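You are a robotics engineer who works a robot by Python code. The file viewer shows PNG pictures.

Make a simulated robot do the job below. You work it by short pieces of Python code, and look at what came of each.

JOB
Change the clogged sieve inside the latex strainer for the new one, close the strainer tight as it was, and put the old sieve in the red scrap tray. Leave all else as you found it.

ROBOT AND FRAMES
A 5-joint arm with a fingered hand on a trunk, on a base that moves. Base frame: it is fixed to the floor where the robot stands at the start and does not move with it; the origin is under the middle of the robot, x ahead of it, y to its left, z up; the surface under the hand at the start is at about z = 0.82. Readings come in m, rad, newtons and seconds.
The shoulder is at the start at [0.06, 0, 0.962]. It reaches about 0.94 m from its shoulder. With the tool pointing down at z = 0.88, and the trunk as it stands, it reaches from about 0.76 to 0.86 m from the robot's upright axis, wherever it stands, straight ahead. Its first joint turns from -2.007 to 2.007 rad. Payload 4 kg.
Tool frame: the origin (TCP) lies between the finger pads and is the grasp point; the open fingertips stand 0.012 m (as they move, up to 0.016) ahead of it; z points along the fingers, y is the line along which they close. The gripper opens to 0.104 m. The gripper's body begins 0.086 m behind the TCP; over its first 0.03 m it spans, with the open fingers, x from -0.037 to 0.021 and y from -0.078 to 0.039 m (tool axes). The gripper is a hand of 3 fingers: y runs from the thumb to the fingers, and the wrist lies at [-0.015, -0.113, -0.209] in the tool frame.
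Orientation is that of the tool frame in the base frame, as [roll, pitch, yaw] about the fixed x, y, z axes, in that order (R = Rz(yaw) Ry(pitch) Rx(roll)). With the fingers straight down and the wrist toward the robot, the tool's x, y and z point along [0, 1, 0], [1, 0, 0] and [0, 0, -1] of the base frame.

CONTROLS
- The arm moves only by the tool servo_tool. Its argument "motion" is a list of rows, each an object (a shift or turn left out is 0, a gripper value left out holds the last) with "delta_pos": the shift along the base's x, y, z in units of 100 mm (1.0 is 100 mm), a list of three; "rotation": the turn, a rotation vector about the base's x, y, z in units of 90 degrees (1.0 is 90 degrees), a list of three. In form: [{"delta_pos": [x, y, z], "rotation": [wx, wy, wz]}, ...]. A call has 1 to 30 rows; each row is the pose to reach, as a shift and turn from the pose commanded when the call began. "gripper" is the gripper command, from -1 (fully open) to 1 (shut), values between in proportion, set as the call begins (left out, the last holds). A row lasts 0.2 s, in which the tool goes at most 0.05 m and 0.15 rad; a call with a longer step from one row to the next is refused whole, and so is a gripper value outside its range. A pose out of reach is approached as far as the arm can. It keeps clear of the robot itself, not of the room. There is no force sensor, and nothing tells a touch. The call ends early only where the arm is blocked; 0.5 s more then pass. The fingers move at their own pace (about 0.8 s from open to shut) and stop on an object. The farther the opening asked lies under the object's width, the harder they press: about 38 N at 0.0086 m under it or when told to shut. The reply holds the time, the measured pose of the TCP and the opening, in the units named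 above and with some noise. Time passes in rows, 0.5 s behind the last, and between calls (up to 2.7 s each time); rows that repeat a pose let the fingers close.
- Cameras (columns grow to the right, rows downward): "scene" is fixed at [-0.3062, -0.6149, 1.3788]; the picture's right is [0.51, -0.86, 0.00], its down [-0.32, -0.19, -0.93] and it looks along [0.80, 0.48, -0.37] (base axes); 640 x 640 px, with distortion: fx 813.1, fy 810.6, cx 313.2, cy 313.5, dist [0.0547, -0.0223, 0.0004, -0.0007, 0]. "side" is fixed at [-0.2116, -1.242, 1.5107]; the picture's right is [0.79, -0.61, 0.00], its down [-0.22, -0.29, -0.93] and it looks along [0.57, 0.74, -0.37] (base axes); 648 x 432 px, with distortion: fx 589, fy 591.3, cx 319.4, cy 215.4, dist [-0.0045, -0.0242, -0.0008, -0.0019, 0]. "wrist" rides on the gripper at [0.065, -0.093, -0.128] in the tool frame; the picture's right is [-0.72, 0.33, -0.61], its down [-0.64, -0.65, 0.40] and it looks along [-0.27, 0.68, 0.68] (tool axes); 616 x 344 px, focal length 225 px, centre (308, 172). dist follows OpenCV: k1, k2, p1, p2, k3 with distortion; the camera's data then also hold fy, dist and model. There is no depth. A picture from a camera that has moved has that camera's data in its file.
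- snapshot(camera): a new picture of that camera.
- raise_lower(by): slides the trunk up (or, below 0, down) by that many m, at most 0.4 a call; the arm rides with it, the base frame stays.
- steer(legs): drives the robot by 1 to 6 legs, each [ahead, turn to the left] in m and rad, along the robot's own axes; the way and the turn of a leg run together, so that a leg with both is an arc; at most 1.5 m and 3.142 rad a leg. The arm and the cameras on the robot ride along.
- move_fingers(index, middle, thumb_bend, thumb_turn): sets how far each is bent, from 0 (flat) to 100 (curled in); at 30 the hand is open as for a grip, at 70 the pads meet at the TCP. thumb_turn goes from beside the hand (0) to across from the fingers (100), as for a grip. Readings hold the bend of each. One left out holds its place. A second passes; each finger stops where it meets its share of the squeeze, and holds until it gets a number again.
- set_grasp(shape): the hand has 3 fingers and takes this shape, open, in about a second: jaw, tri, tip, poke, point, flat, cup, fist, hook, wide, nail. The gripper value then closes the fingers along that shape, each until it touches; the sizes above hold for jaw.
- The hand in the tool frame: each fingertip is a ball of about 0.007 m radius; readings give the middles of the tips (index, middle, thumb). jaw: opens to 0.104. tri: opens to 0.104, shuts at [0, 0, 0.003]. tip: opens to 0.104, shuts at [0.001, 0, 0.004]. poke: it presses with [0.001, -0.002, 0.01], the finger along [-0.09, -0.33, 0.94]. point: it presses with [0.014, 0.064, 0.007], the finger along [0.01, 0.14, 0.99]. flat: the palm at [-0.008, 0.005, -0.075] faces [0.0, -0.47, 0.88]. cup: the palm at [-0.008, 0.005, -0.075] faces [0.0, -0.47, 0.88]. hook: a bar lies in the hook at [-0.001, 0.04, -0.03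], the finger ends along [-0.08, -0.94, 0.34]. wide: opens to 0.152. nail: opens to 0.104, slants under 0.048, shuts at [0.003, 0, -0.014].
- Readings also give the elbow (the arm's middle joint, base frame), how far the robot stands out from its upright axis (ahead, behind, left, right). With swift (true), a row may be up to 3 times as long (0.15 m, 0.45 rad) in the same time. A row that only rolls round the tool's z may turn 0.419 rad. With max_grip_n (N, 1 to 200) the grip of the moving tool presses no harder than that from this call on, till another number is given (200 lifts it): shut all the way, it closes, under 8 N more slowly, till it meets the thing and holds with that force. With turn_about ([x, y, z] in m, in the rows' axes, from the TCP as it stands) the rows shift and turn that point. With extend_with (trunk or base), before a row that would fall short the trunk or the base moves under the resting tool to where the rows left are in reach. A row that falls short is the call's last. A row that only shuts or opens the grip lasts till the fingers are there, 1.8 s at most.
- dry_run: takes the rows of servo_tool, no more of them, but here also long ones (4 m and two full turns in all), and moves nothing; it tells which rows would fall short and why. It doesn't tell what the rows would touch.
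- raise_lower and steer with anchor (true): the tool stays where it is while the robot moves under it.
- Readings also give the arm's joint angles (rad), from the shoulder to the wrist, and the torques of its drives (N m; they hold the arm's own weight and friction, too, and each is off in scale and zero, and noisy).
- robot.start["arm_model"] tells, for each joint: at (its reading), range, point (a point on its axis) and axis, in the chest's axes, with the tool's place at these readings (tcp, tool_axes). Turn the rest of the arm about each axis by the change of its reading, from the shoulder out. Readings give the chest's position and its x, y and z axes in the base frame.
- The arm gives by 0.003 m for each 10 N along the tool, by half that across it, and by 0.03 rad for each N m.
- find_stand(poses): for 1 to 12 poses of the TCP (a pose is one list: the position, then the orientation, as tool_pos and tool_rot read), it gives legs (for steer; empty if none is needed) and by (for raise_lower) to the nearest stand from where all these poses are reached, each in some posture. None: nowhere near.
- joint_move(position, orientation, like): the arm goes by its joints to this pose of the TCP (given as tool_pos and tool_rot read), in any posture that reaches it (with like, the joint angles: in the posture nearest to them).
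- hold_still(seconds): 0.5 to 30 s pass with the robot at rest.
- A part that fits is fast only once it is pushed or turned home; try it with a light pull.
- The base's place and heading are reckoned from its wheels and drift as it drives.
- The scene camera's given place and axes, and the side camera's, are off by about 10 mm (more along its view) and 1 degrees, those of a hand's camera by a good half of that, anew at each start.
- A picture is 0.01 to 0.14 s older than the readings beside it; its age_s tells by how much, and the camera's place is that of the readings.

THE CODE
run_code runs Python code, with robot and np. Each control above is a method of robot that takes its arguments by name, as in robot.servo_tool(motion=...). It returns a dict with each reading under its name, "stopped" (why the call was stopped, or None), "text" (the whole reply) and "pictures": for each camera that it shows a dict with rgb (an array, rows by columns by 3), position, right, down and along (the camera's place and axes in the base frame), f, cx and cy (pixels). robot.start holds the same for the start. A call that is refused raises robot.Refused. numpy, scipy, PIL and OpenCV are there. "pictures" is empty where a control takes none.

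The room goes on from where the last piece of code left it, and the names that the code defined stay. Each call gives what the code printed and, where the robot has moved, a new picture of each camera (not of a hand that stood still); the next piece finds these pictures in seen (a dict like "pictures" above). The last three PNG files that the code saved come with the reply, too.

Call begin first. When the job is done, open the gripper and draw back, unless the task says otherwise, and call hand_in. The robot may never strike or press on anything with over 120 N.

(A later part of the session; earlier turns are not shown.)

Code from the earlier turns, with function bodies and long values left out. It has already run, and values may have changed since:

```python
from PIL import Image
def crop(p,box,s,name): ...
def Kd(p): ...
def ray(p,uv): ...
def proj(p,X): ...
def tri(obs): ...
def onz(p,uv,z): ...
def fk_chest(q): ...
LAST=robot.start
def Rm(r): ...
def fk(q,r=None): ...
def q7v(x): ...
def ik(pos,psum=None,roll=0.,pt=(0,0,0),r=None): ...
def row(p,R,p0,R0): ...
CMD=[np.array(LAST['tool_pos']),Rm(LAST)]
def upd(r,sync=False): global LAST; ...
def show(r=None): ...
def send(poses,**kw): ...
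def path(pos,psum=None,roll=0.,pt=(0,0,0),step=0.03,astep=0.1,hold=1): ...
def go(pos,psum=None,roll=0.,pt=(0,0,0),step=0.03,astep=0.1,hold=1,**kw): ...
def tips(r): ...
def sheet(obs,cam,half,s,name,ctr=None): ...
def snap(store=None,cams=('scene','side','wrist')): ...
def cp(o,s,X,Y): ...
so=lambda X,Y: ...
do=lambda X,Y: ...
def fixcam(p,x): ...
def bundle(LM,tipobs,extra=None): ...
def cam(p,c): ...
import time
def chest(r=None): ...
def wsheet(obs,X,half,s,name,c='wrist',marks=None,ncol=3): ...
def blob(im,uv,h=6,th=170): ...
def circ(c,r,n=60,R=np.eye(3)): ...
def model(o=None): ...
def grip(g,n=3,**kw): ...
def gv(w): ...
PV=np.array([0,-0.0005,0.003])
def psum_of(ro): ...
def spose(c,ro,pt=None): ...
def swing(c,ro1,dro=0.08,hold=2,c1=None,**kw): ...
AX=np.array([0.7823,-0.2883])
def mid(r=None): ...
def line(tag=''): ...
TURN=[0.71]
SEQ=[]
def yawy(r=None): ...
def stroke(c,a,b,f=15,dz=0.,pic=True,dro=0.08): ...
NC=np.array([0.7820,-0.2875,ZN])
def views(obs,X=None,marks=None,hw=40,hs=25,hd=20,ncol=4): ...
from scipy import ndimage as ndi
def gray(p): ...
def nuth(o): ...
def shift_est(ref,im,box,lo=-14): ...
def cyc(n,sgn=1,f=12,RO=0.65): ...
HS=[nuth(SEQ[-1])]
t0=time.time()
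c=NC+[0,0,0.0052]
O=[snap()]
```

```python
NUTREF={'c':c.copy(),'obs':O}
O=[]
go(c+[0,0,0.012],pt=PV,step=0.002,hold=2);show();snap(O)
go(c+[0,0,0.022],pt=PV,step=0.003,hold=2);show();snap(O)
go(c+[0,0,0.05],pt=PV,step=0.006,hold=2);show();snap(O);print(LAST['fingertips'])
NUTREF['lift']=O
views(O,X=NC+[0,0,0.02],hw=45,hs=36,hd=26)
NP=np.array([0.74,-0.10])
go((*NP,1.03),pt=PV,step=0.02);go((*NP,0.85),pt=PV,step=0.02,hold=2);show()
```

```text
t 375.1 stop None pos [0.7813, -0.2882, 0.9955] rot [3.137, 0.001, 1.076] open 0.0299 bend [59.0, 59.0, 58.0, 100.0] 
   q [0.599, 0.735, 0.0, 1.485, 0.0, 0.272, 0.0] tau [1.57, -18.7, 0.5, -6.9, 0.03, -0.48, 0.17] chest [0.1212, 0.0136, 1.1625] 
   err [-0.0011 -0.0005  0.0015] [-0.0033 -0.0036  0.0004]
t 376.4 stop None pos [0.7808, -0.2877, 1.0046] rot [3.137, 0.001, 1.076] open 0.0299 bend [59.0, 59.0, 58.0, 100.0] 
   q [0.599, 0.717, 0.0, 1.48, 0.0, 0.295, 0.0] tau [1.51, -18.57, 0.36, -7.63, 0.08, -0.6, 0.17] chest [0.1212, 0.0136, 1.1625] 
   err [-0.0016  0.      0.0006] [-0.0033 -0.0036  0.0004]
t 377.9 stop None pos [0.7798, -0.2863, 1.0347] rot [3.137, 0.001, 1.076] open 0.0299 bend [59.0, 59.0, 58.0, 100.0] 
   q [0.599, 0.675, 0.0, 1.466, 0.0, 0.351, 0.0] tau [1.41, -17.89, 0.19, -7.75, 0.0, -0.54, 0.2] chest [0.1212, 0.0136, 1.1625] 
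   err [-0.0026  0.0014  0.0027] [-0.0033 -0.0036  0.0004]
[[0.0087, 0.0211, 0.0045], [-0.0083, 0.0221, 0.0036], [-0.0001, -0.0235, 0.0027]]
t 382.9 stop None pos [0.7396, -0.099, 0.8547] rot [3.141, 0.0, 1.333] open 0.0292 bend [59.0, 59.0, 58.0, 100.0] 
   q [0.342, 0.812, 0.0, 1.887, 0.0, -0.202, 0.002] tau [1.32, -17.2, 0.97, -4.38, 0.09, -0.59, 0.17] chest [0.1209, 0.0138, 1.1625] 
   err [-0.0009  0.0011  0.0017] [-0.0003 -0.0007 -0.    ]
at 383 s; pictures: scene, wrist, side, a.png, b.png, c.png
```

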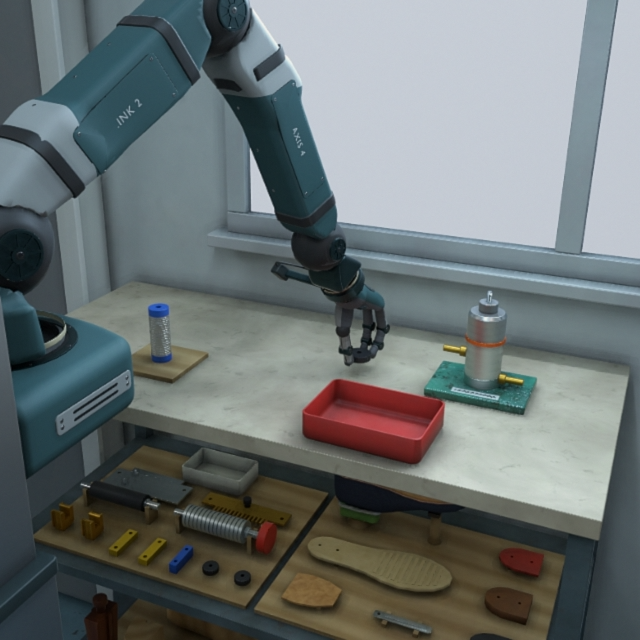

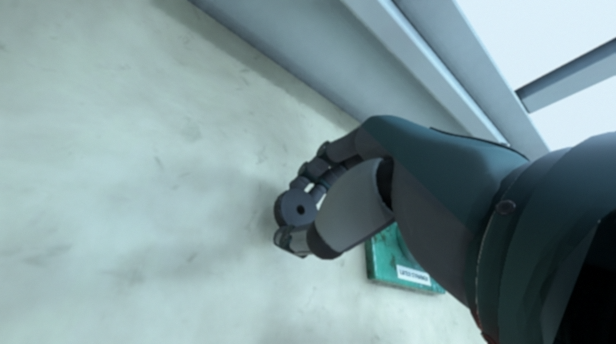

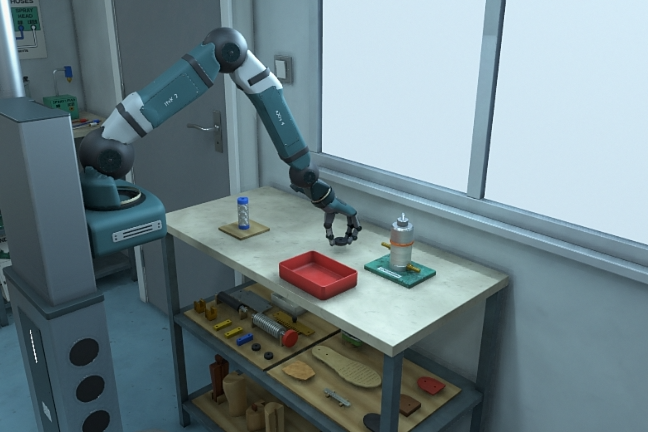

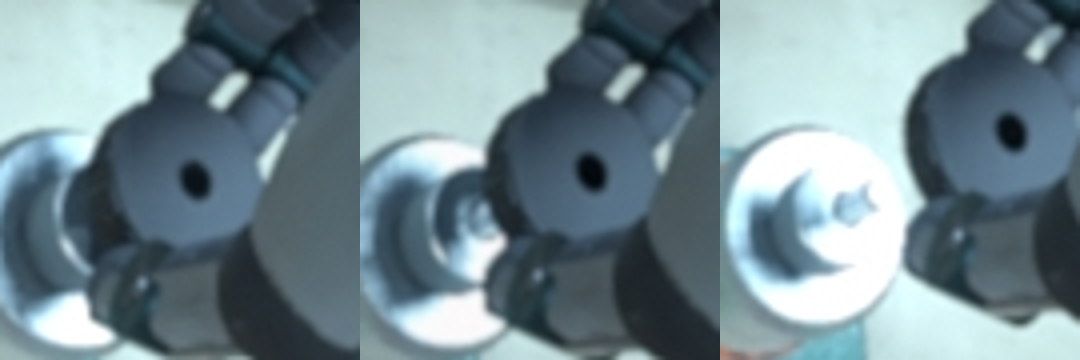

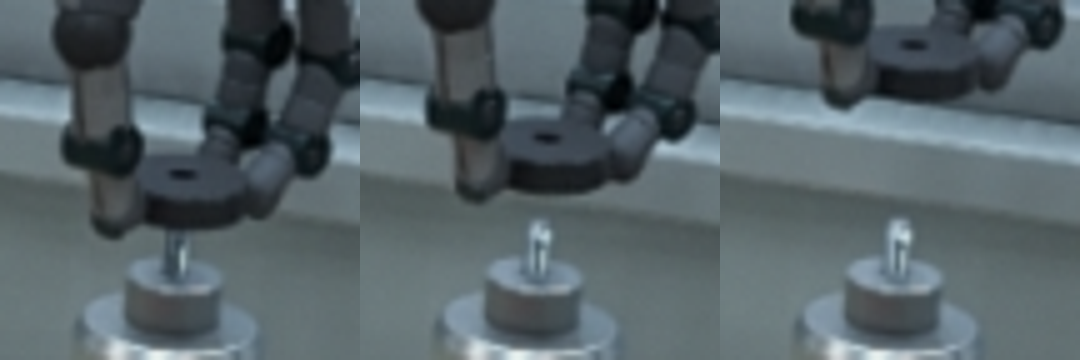

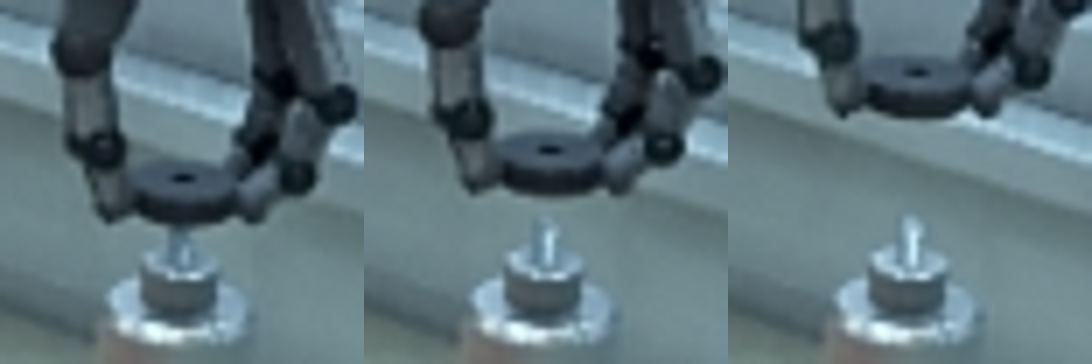

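```python
def hole(o,guess=(300.5,209.5),h=7):
    g=gray(o['wrist']);x,y=int(round(guess[0])),int(round(guess[1]));s=g[y-h:y+h+1,x-h:x+h+1]
    th=(np.median(s)+s.min())/2;w=np.clip(th-s,0,None);Y,X=np.mgrid[y-h:y+h+1,x-h:x+h+1]
    return np.array([(w*X).sum(),(w*Y).sum()])/w.sum()
print([hole(o) for o in NUTREF['lift']])
def brief(tag=''):
    r=LAST;print(tag,'pos',r['tool_pos'],'err',((np.array(r['tool_pos'])-CMD[0])*1000).round(1),'op',r['opening'],'tau',np.array(r['joint torques'])[[0,1,3,5,6]])
O=[]
for z in (0.838,0.834,0.832,0.830,0.8285):
    go((*NP,z),pt=PV,step=0.003,hold=2);brief(z);snap(O);print(hole(O[-1]))
views(O[1:],X=np.array([*NP,0.83]))
```

```text
[array([300.3662, 209.6323]), array([300.3996, 209.6011]), array([300.3766, 209.6049])]
0.838 pos [0.7401, -0.0991, 0.8413] err [-0.4  1.   0.3] op 0.0292 tau [  1.51 -17.25  -4.93  -0.63   0.11]
[300.2152 209.5681]
0.834 pos [0.7398, -0.0994, 0.8375] err [-0.7  0.7  0.5] op 0.0292 tau [  1.9  -18.01  -4.39  -0.52   0.16]
[300.2178 209.5645]
0.832 pos [0.7387, -0.0994, 0.8355] err [-1.8  0.7  0.5] op 0.0292 tau [  1.22 -17.52  -4.26  -0.55   0.21]
[300.2017 209.5805]
0.83 pos [0.7396, -0.0992, 0.8347] err [-0.9  0.9  1.7] op 0.0292 tau [  1.2  -17.73  -4.5   -0.55   0.21]
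[300.2353 209.5739]
0.8285 pos [0.7393, -0.0999, 0.8327] err [-1.2  0.2  1.2] op 0.0292 tau [  1.79 -17.23  -4.3   -0.56   0.23]
[300.194  209.5882]
at 388 s; pictures: scene, wrist, side, a.png, b.png, c.png
```

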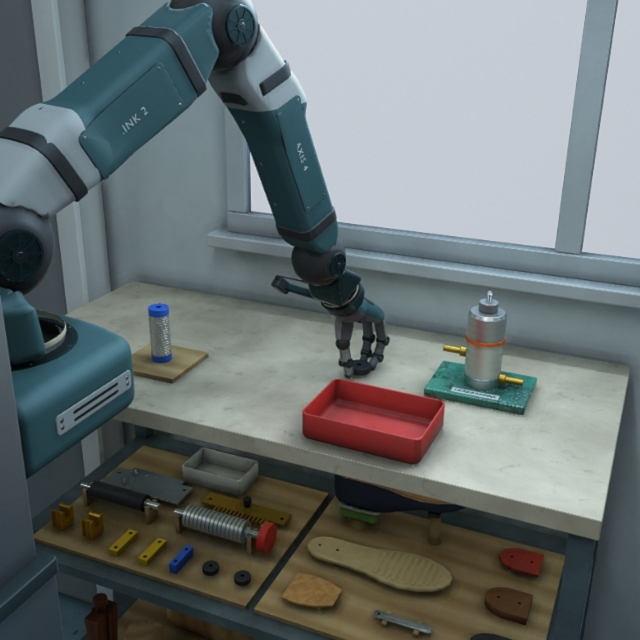

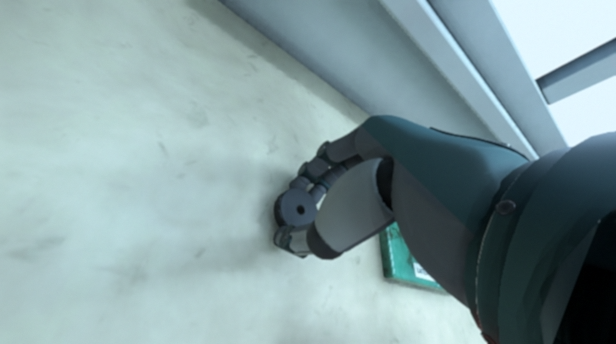

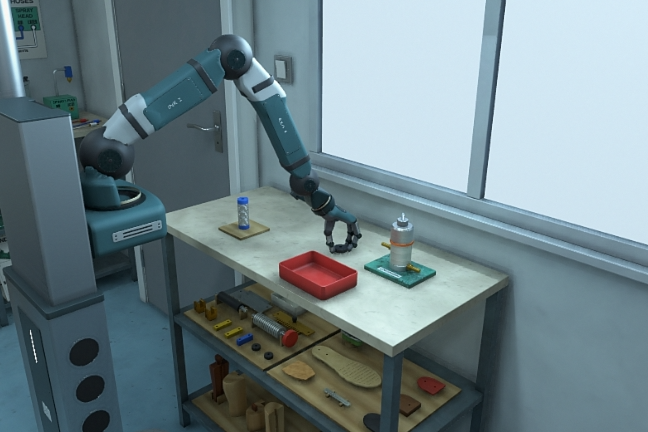

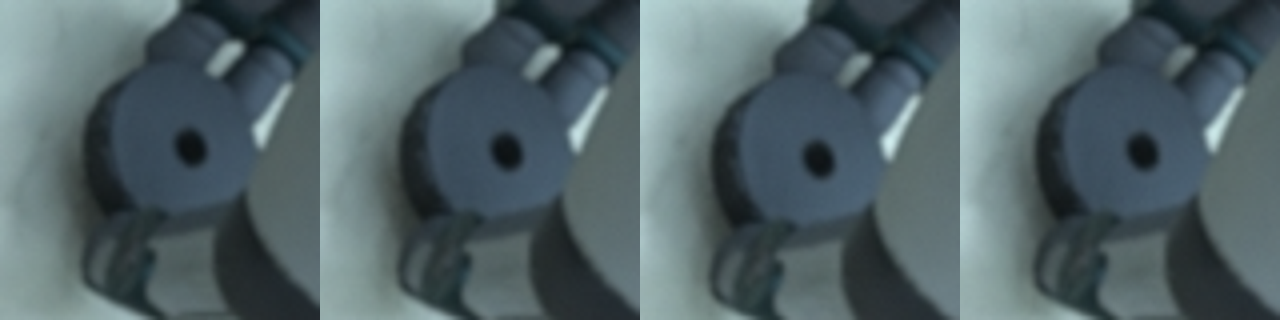

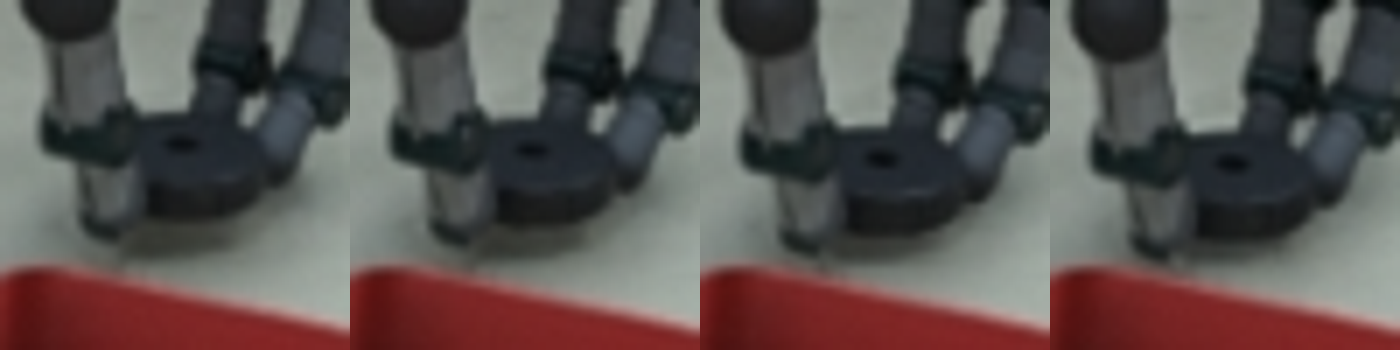

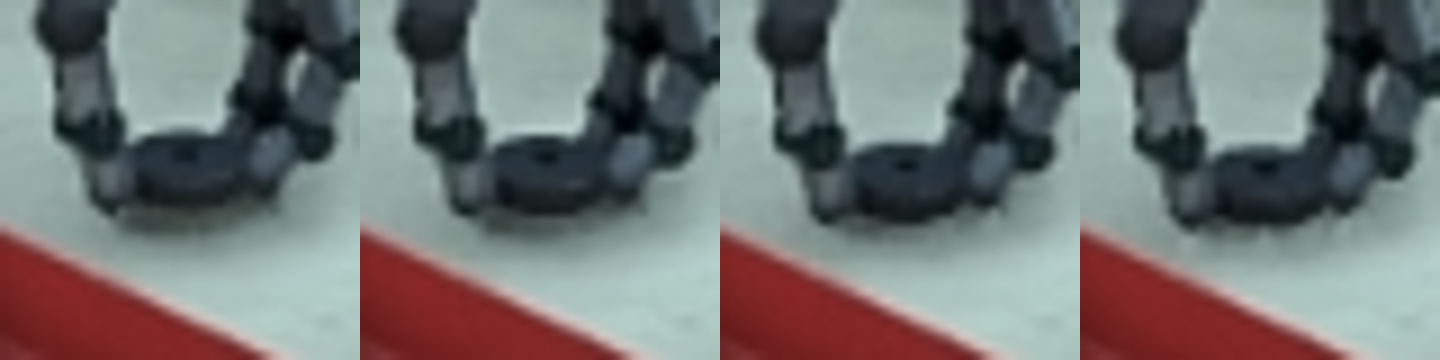

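```python
O=[]
for z in (0.8275,0.8265,0.8255,0.8245,0.8235):
    go((*NP,z),pt=PV,step=0.003,hold=2);brief(z);snap(O);print(hole(O[-1]))
    if LAST['joint torques'][5]>-0.35: break
views(O,X=np.array([*NP,0.83]))
```

```text
0.8275 pos [0.7394, -0.0999, 0.8323] err [-1.1  0.2  1.8] op 0.0292 tau [  1.68 -17.04  -4.16  -0.37   0.23]
[300.3059 209.5468]
0.8265 pos [0.7394, -0.0999, 0.8322] err [-1.1  0.2  2.7] op 0.0292 tau [  1.58 -16.57  -3.79  -0.27   0.11]
[300.3659 209.5122]
at 389 s; pictures: scene, wrist, side, a.png, b.png, c.png
```

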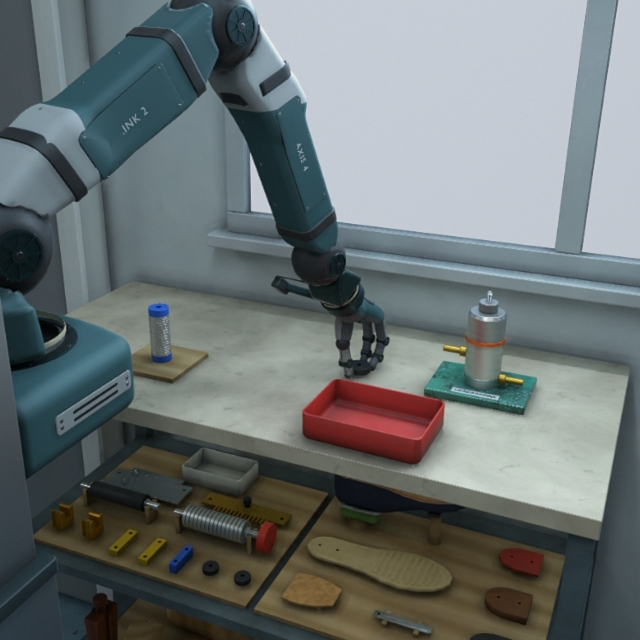

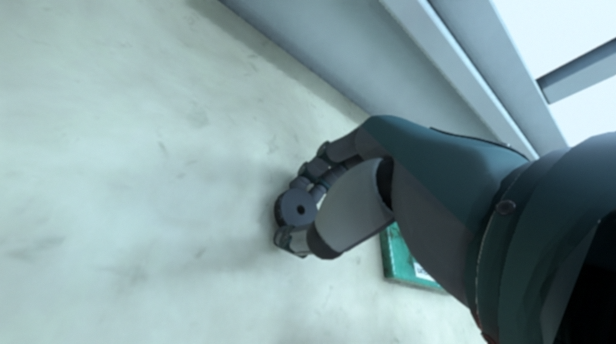

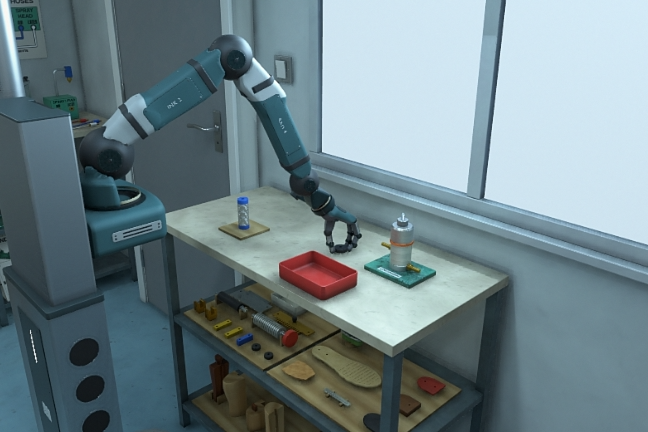

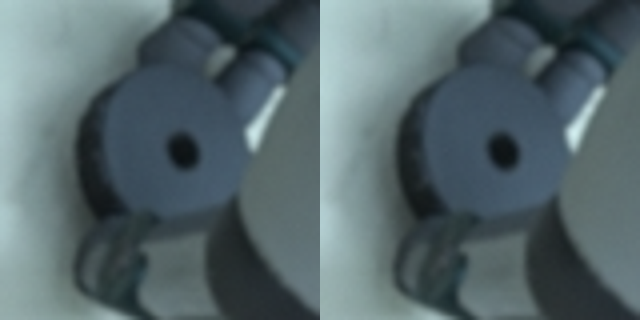

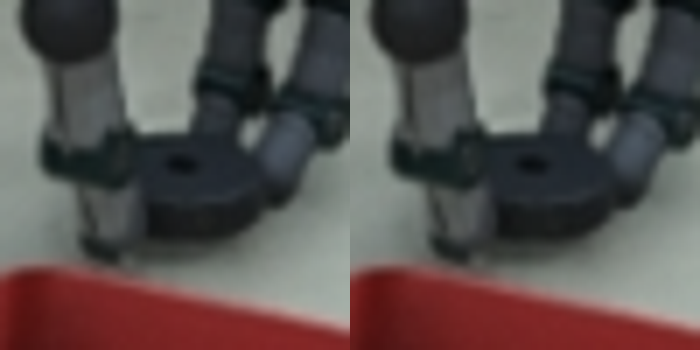

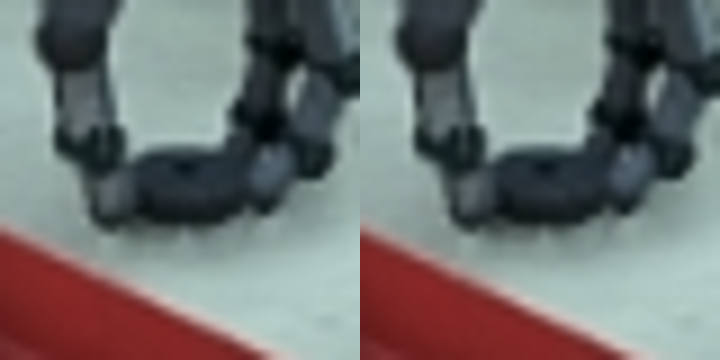

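```python
go((*NP,0.828),pt=PV,hold=1);grip(gv(0.052),4);NUTREF['down']=snap();print(hole(NUTREF['down']),LAST['tool_pos'])
go((*NP,0.87),pt=PV,step=0.01);NUTREF['above']=snap()
go((*NP,1.03),pt=PV);grip(gv(0.08),2)
AXC=NC[:2].copy()
go((*AXC,1.03),pt=PV);go((*AXC,0.938),pt=PV,step=0.012,hold=2);brief();O=[snap()]
grip(1,6,max_grip_n=15);brief();print(LAST['fingertips']);snap(O)
views([NUTREF['down'],NUTREF['above']],X=np.array([*NP,0.83]));Image.open('b.png').save('d.png')
wsheet(O,np.array([*AXC,0.94]),60,4,'a.png');wsheet(O,np.array([*AXC,0.95]),50,5,'b.png','scene')
```

```text
[300.1975 209.755 ] [0.7394, -0.0999, 0.8322]
 pos [0.7812, -0.2864, 0.9421] err [-1.2  1.3  1.1] op 0.0812 tau [  1.85 -19.28  -7.01  -0.51   0.17]
 pos [0.7814, -0.2867, 0.9419] err [-1.   1.   0.9] op 0.0463 tau [  1.93 -19.25  -6.49  -0.35   0.19]
[[0.0096, 0.0286, 0.0033], [-0.0083, 0.0299, 0.0033], [-0.0007, -0.0323, 0.0034]]
wrist origin [238, 150]
wrist origin [238, 150]
scene origin [437, 261]
scene origin [437, 261]
at 402 s; pictures: scene, wrist, side, d.png, a.png, b.png
```

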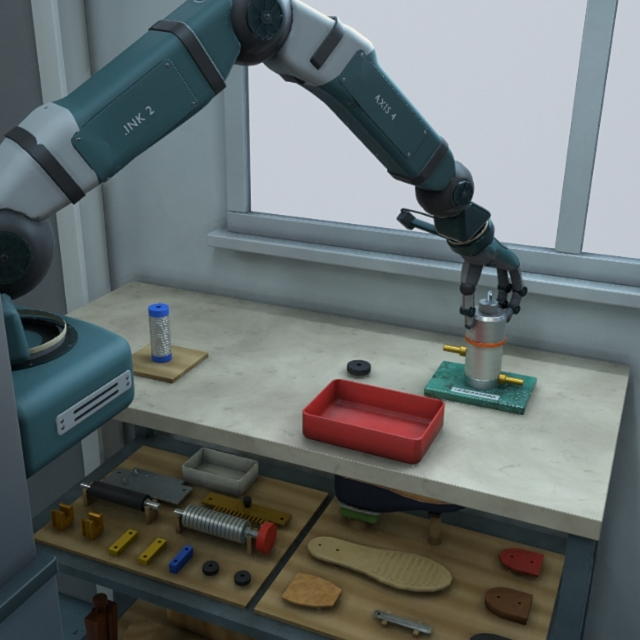

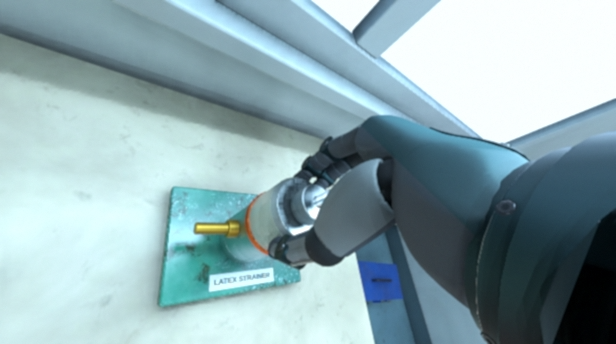

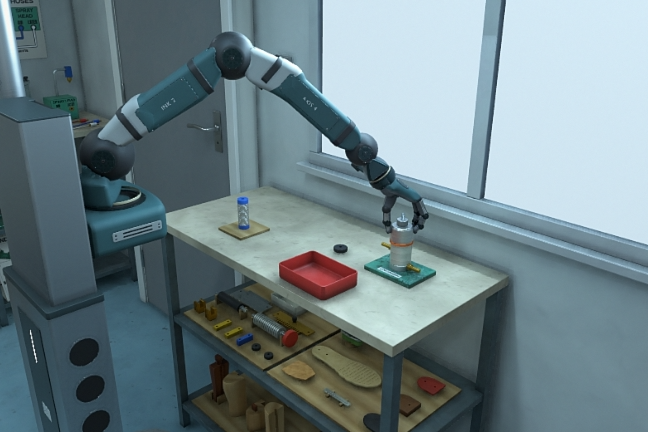

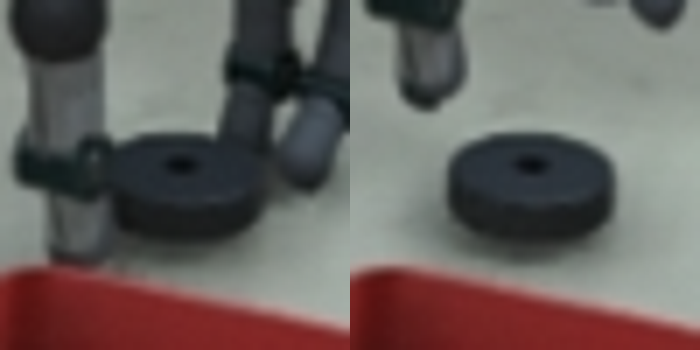

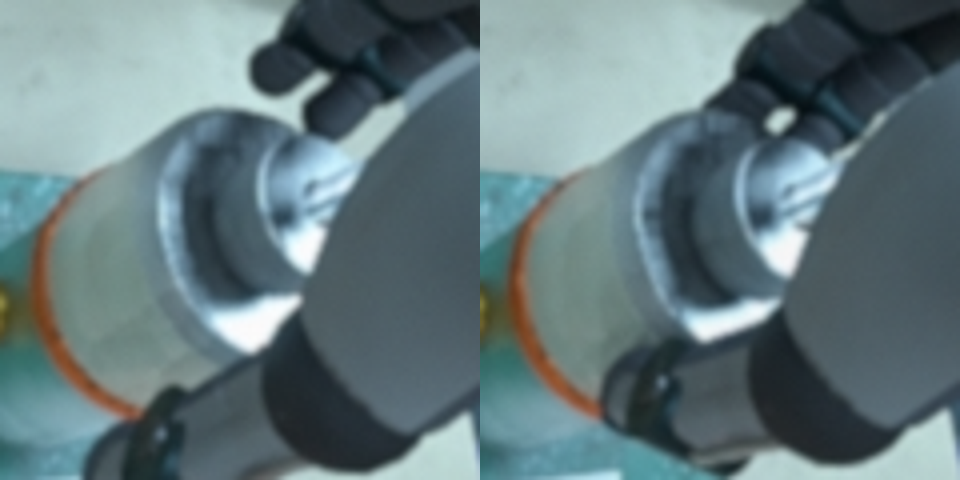

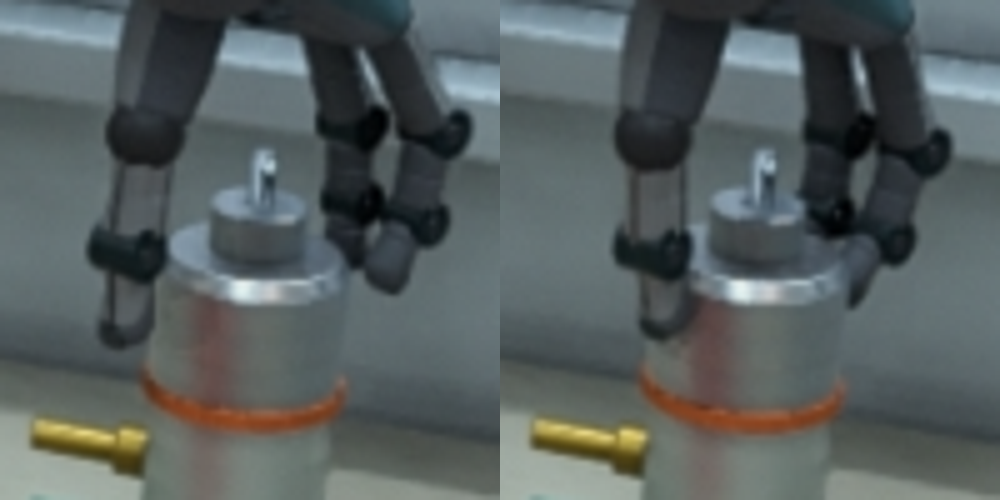

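```python
LIDREF={'grip':O,'lift':[]};O=LIDREF['lift']
for z in (0.943,0.953,0.968):
    go((*AXC,z),pt=PV,step=0.0025,hold=2);brief(z);snap(O)
print(LAST['fingertips'])
wsheet(O,np.array([*AXC,0.94]),60,4,'a.png');wsheet(O,np.array([*AXC,0.95]),50,5,'b.png','scene')
```

```text
0.943 pos [0.7817, -0.2872, 0.9464] err [-0.7  0.5  0.4] op 0.0463 tau [  1.47 -20.34  -6.82  -0.64   0.18]
0.953 pos [0.7816, -0.2869, 0.957] err [-0.8  0.8  1. ] op 0.0459 tau [  1.22 -19.04  -6.64  -0.21   0.14]
0.968 pos [0.7827, -0.2875, 0.9713] err [0.3 0.2 0.3] op 0.0464 tau [  1.59 -20.17  -7.29  -0.65   0.21]
[[0.0082, 0.029, 0.0031], [-0.0088, 0.0296, 0.0045], [-0.0007, -0.0323, 0.0034]]
wrist origin [233, 153]
wrist origin [227, 156]
wrist origin [218, 160]
scene origin [437, 261]
scene origin [437, 261]
scene origin [437, 261]
at 407 s; pictures: scene, wrist, side, a.png, b.png
```

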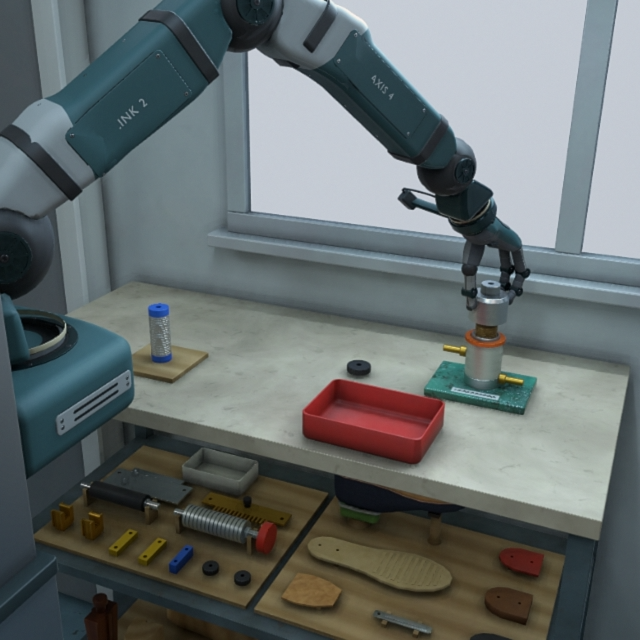

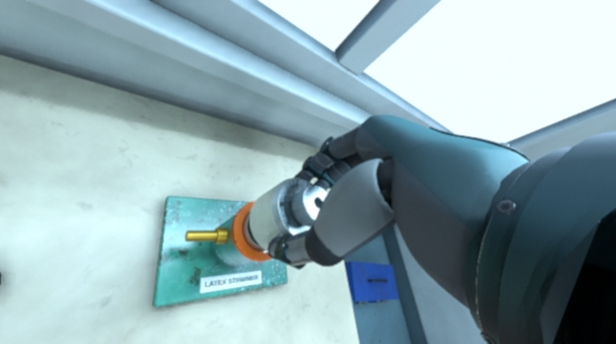

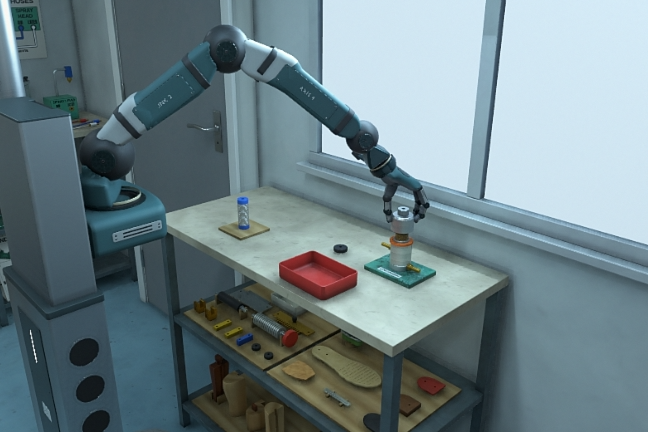

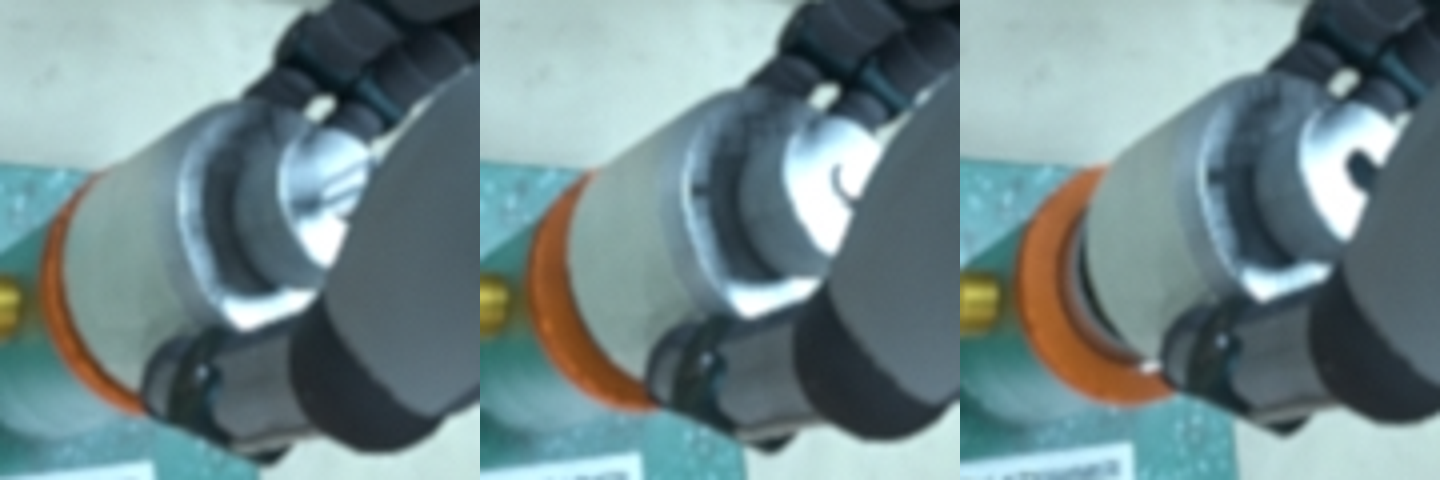

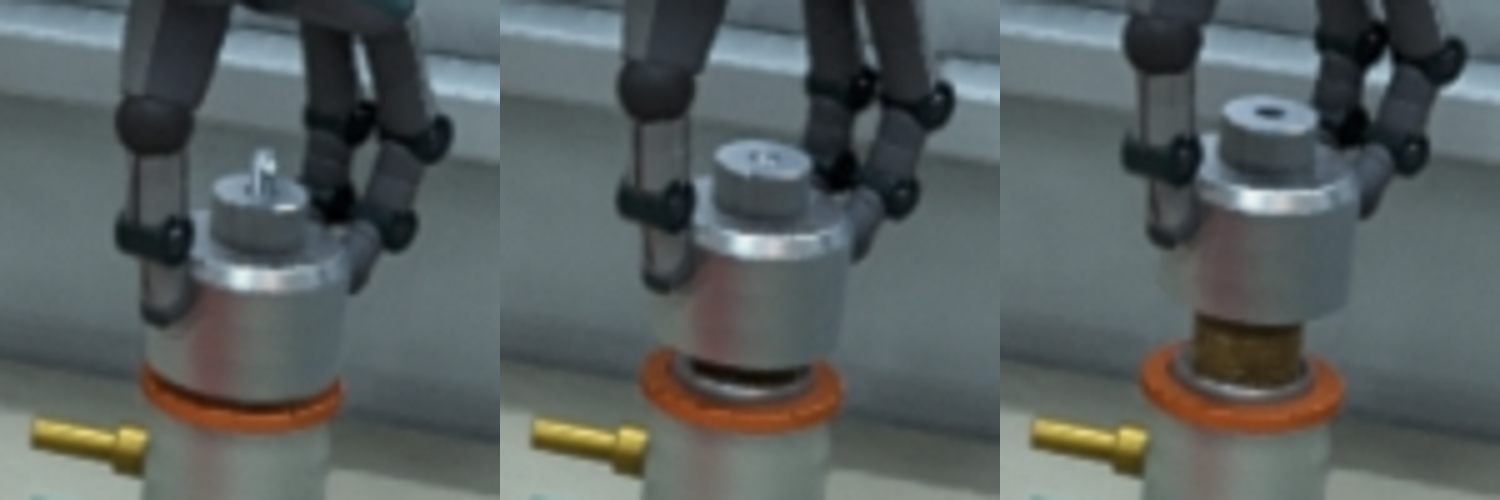

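```python
for z in (0.985,1.005,1.03):
    go((*AXC,z),pt=PV,step=0.004,hold=2);brief(z);snap(O)
print(LAST['fingertips'])
wsheet(O[3:],np.array([*AXC,0.96]),60,4,'a.png');wsheet(O[3:],np.array([*AXC,0.97]),62,4,'b.png','scene');wsheet(O[3:],np.array([*AXC,0.97]),42,6,'c.png','side')
```

```text
0.985 pos [0.7815, -0.2871, 0.9884] err [-0.9  0.6  0.4] op 0.0453 tau [  1.3  -19.23  -8.31  -0.57   0.26]
1.005 pos [0.781, -0.2876, 1.0093] err [-1.4  0.1  1.3] op 0.0453 tau [  1.59 -18.84  -8.13  -0.64   0.14]
1.03 pos [0.7823, -0.2873, 1.0343] err [-0.1  0.4  1.3] op 0.0453 tau [  1.96 -19.06  -7.93  -0.72   0.21]
[[0.0093, 0.0292, 0.0043], [-0.0077, 0.0298, 0.0045], [0.0, -0.0325, 0.0029]]
wrist origin [218, 159]
wrist origin [208, 165]
wrist origin [196, 170]
scene origin [426, 236]
scene origin [426, 236]
scene origin [426, 236]
side origin [360, 175]
side origin [360, 175]
side origin [360, 175]
at 412 s; pictures: scene, wrist, side, a.png, b.png, c.png
```

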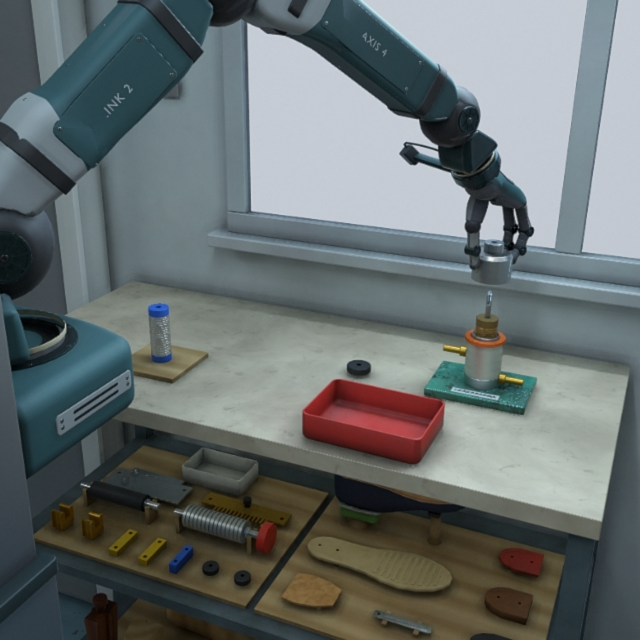

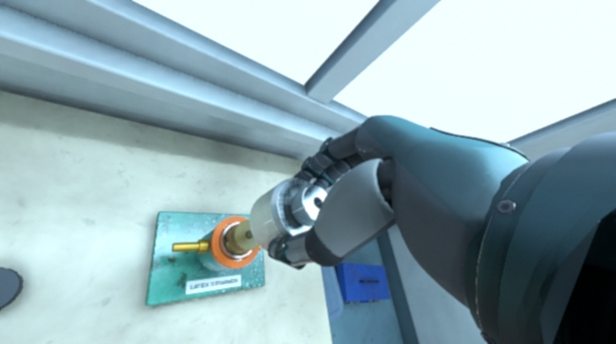

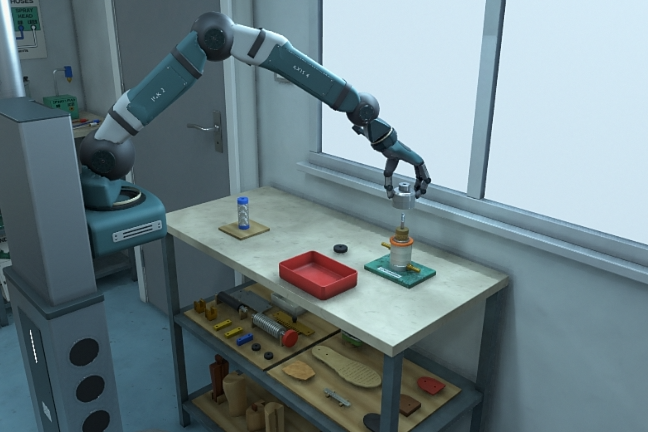

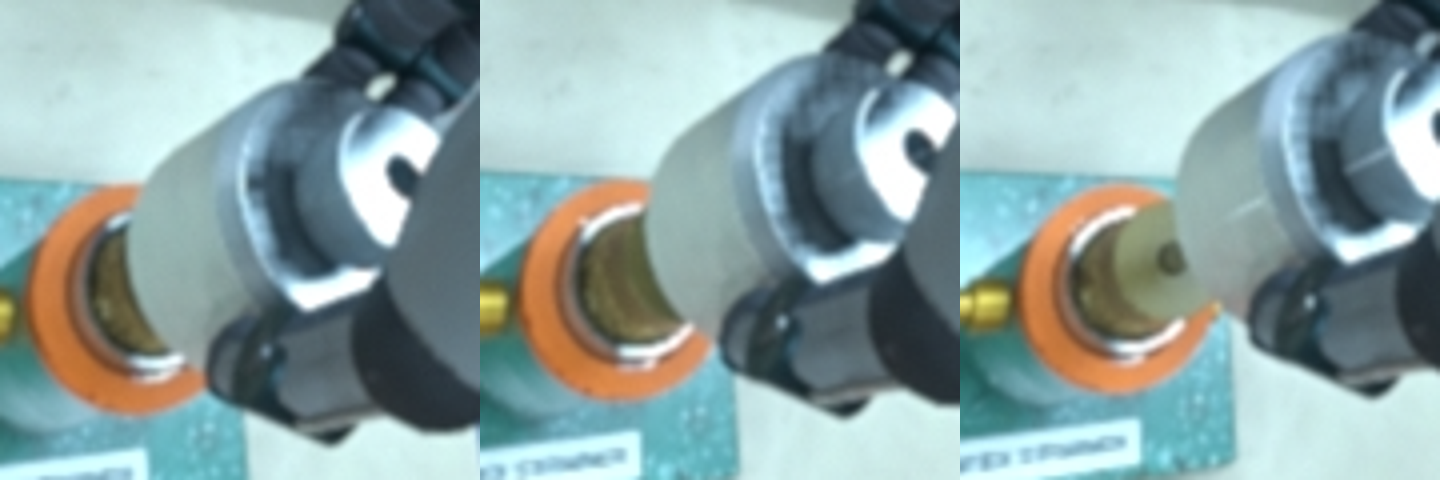

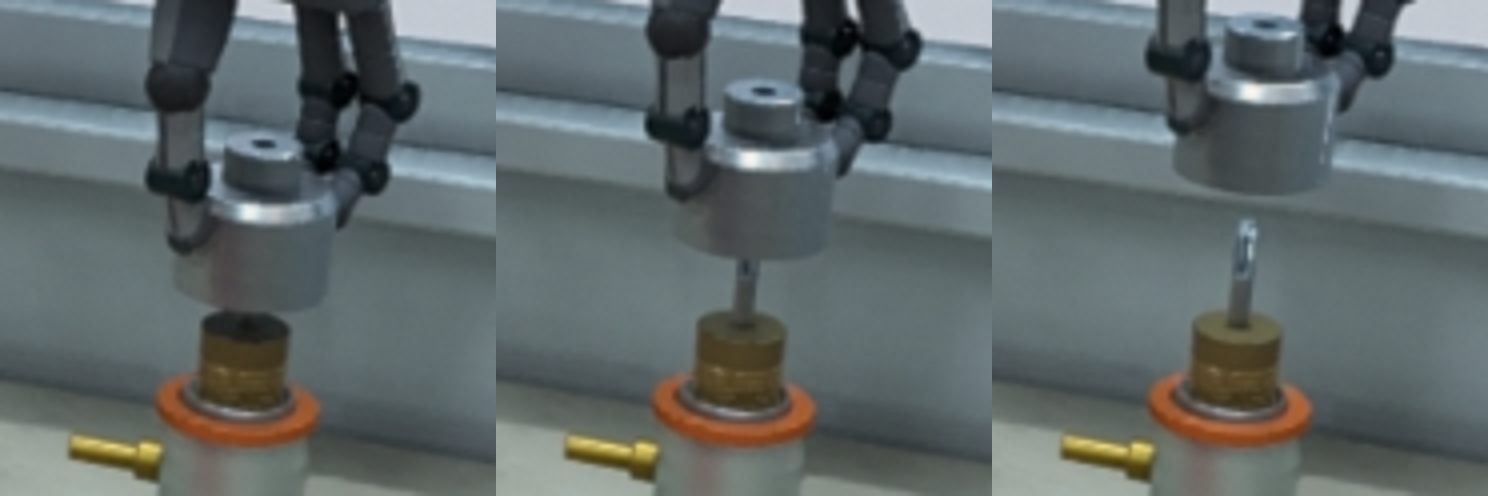

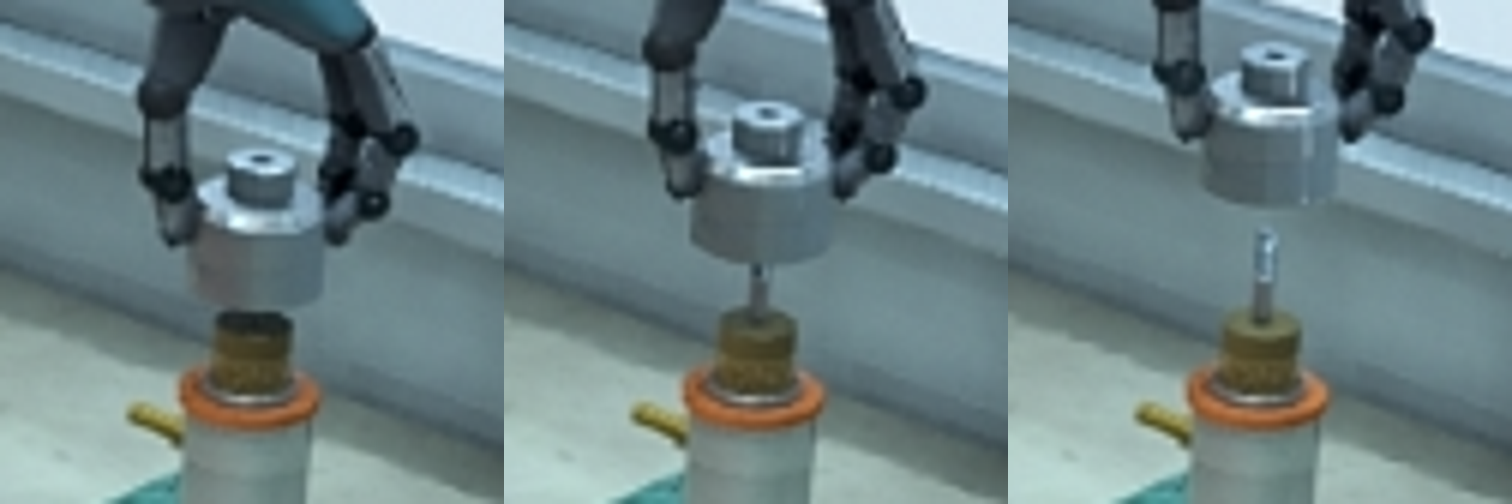

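```python
def touchdown(xy,z0,zmin,dz=0.001,th=0.22,pt=None):
    pt=PV if pt is None else pt
    go((*xy,z0),pt=pt,step=0.006,hold=2);base=[LAST['joint torques'][5]];brief(z0);z=z0
    while z>zmin:
        z-=dz;go((*xy,z),pt=pt,hold=1);brief(round(z,4))
        if LAST['joint torques'][5]>np.mean(base[:3])+th and LAST['tool_pos'][2]-CMD[0][2]>0.0015: return z
        base.append(LAST['joint torques'][5])
    return None
LP=np.array([0.74,0.02])
go((*AXC,1.045),pt=PV,step=0.008,hold=0);go((*LP,1.045),pt=PV,step=0.02);go((*LP,0.875),pt=PV,step=0.02)
zl=touchdown(LP,0.853,0.842);print(zl)
O=[snap()];wsheet(O,np.array([*LP,0.85]),60,5,'a.png');wsheet(O,np.array([*LP,0.85]),50,6,'b.png','scene')
```

```text
0.853 pos [0.7402, 0.0211, 0.8572] err [-0.3  1.1  1.2] op 0.0459 tau [  1.54 -17.74  -5.06  -0.73   0.2 ]
0.852 pos [0.7403, 0.0207, 0.856] err [-0.2  0.7  1. ] op 0.0459 tau [  1.67 -17.27  -5.23  -0.73   0.2 ]
0.851 pos [0.7416, 0.0209, 0.8559] err [1.1 0.9 1.9] op 0.0459 tau [  1.81 -17.73  -5.08  -0.74   0.15]
0.85 pos [0.7397, 0.02, 0.854] err [-0.8  0.   1. ] op 0.0459 tau [  1.64 -17.8   -4.65  -0.76   0.15]
0.849 pos [0.7396, 0.0194, 0.8531] err [-0.9 -0.6  1.1] op 0.0459 tau [  1.24 -17.23  -5.37  -0.71   0.16]
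0.848 pos [0.7401, 0.0199, 0.8525] err [-0.4 -0.1  1.5] op 0.0459 tau [  1.67 -17.3   -4.61  -0.76   0.16]
0.847 pos [0.7403, 0.0203, 0.8526] err [-0.2  0.3  2.6] op 0.0459 tau [  1.53 -16.81  -5.16  -0.66   0.21]
0.846 pos [0.7404, 0.0203, 0.8521] err [-0.1  0.3  3.1] op 0.0462 tau [  1.47 -16.36  -4.03  -0.34   0.11]
0.846
wrist origin [238, 151]
scene origin [244, 289]
at 424 s; pictures: scene, wrist, side, a.png, b.png
```

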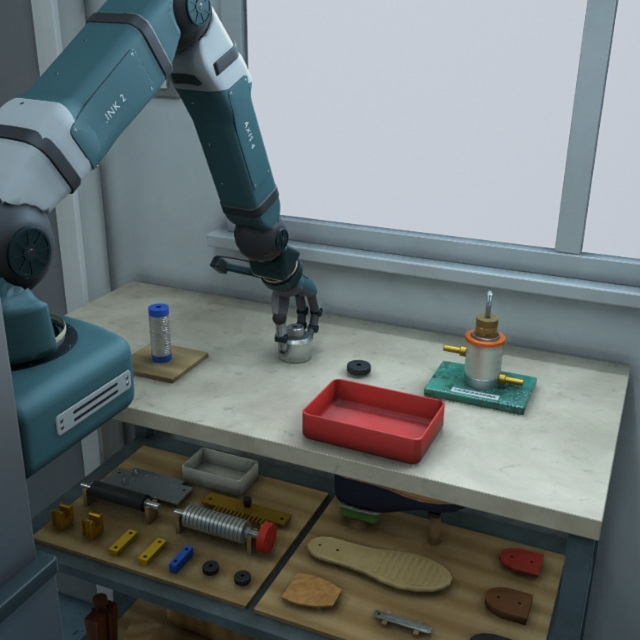

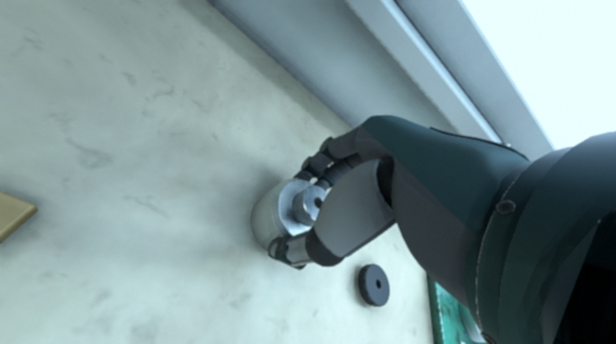

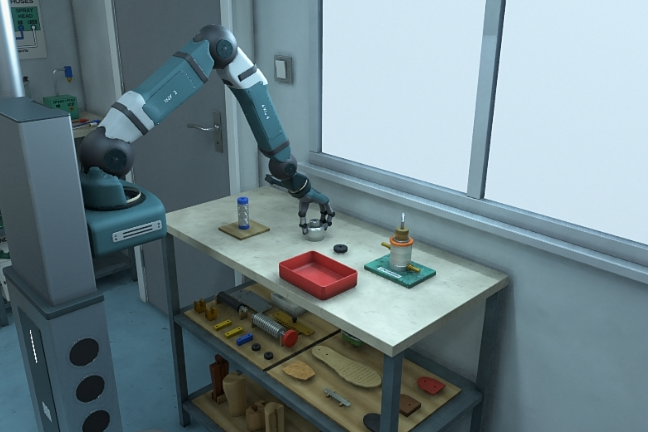

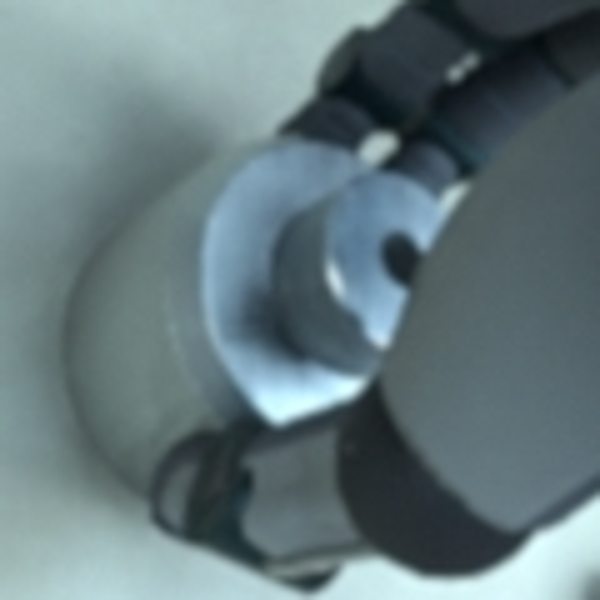

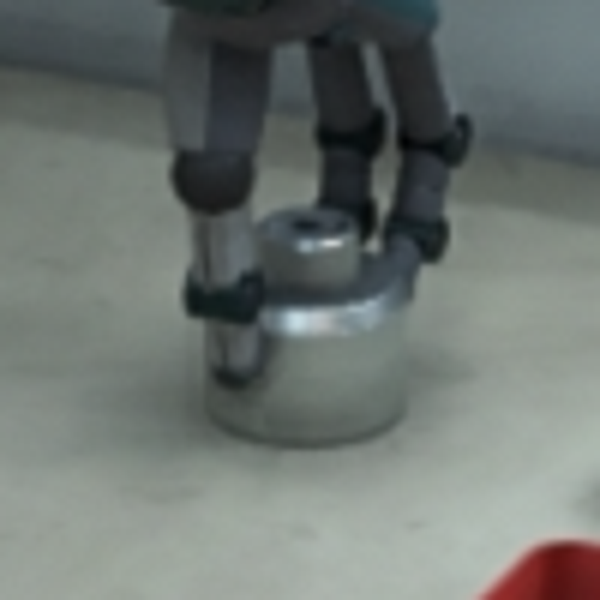

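```python
LIDREF['down_held']=O[0]
go((*LP,0.848),pt=PV,hold=1);grip(gv(0.078),4);LIDREF['down']=snap();brief()
go((*LP,0.91),pt=PV,step=0.012);go((*LP,1.04),pt=PV,hold=0)
V2=[]
for pos in [(0.73,-0.33,1.03),(0.80,-0.36,1.04),(*AXC,1.04)]:
    go(pos,pt=PV,hold=2);snap(V2)
def model(o=None): return np.vstack([circ([*AX,z],r,40) for z,r in [(0.9815,0.004),(0.942,0.0155),(0.931,0.0155),(0.913,0.02),(0.909,0.029)]])
wsheet(V2,np.array([*AXC,0.94]),50,5,'a.png',marks=model);wsheet(V2[-1:],np.array([*AXC,0.94]),40,11,'b.png','scene',model)
crop(V2[-1]['scene'],(455,280,520,360),11,'c.png')
```

```text
pos [0.7404, 0.0203, 0.853] err [-0.1  0.3  2. ] op 0.0792 tau [  1.63 -17.09  -4.    -0.47   0.19]
wrist origin [159, 135]
wrist origin [119, 207]
wrist origin [194, 187]
scene origin [446, 277]
at 435 s; pictures: scene, wrist, side, a.png, b.png, c.png
```

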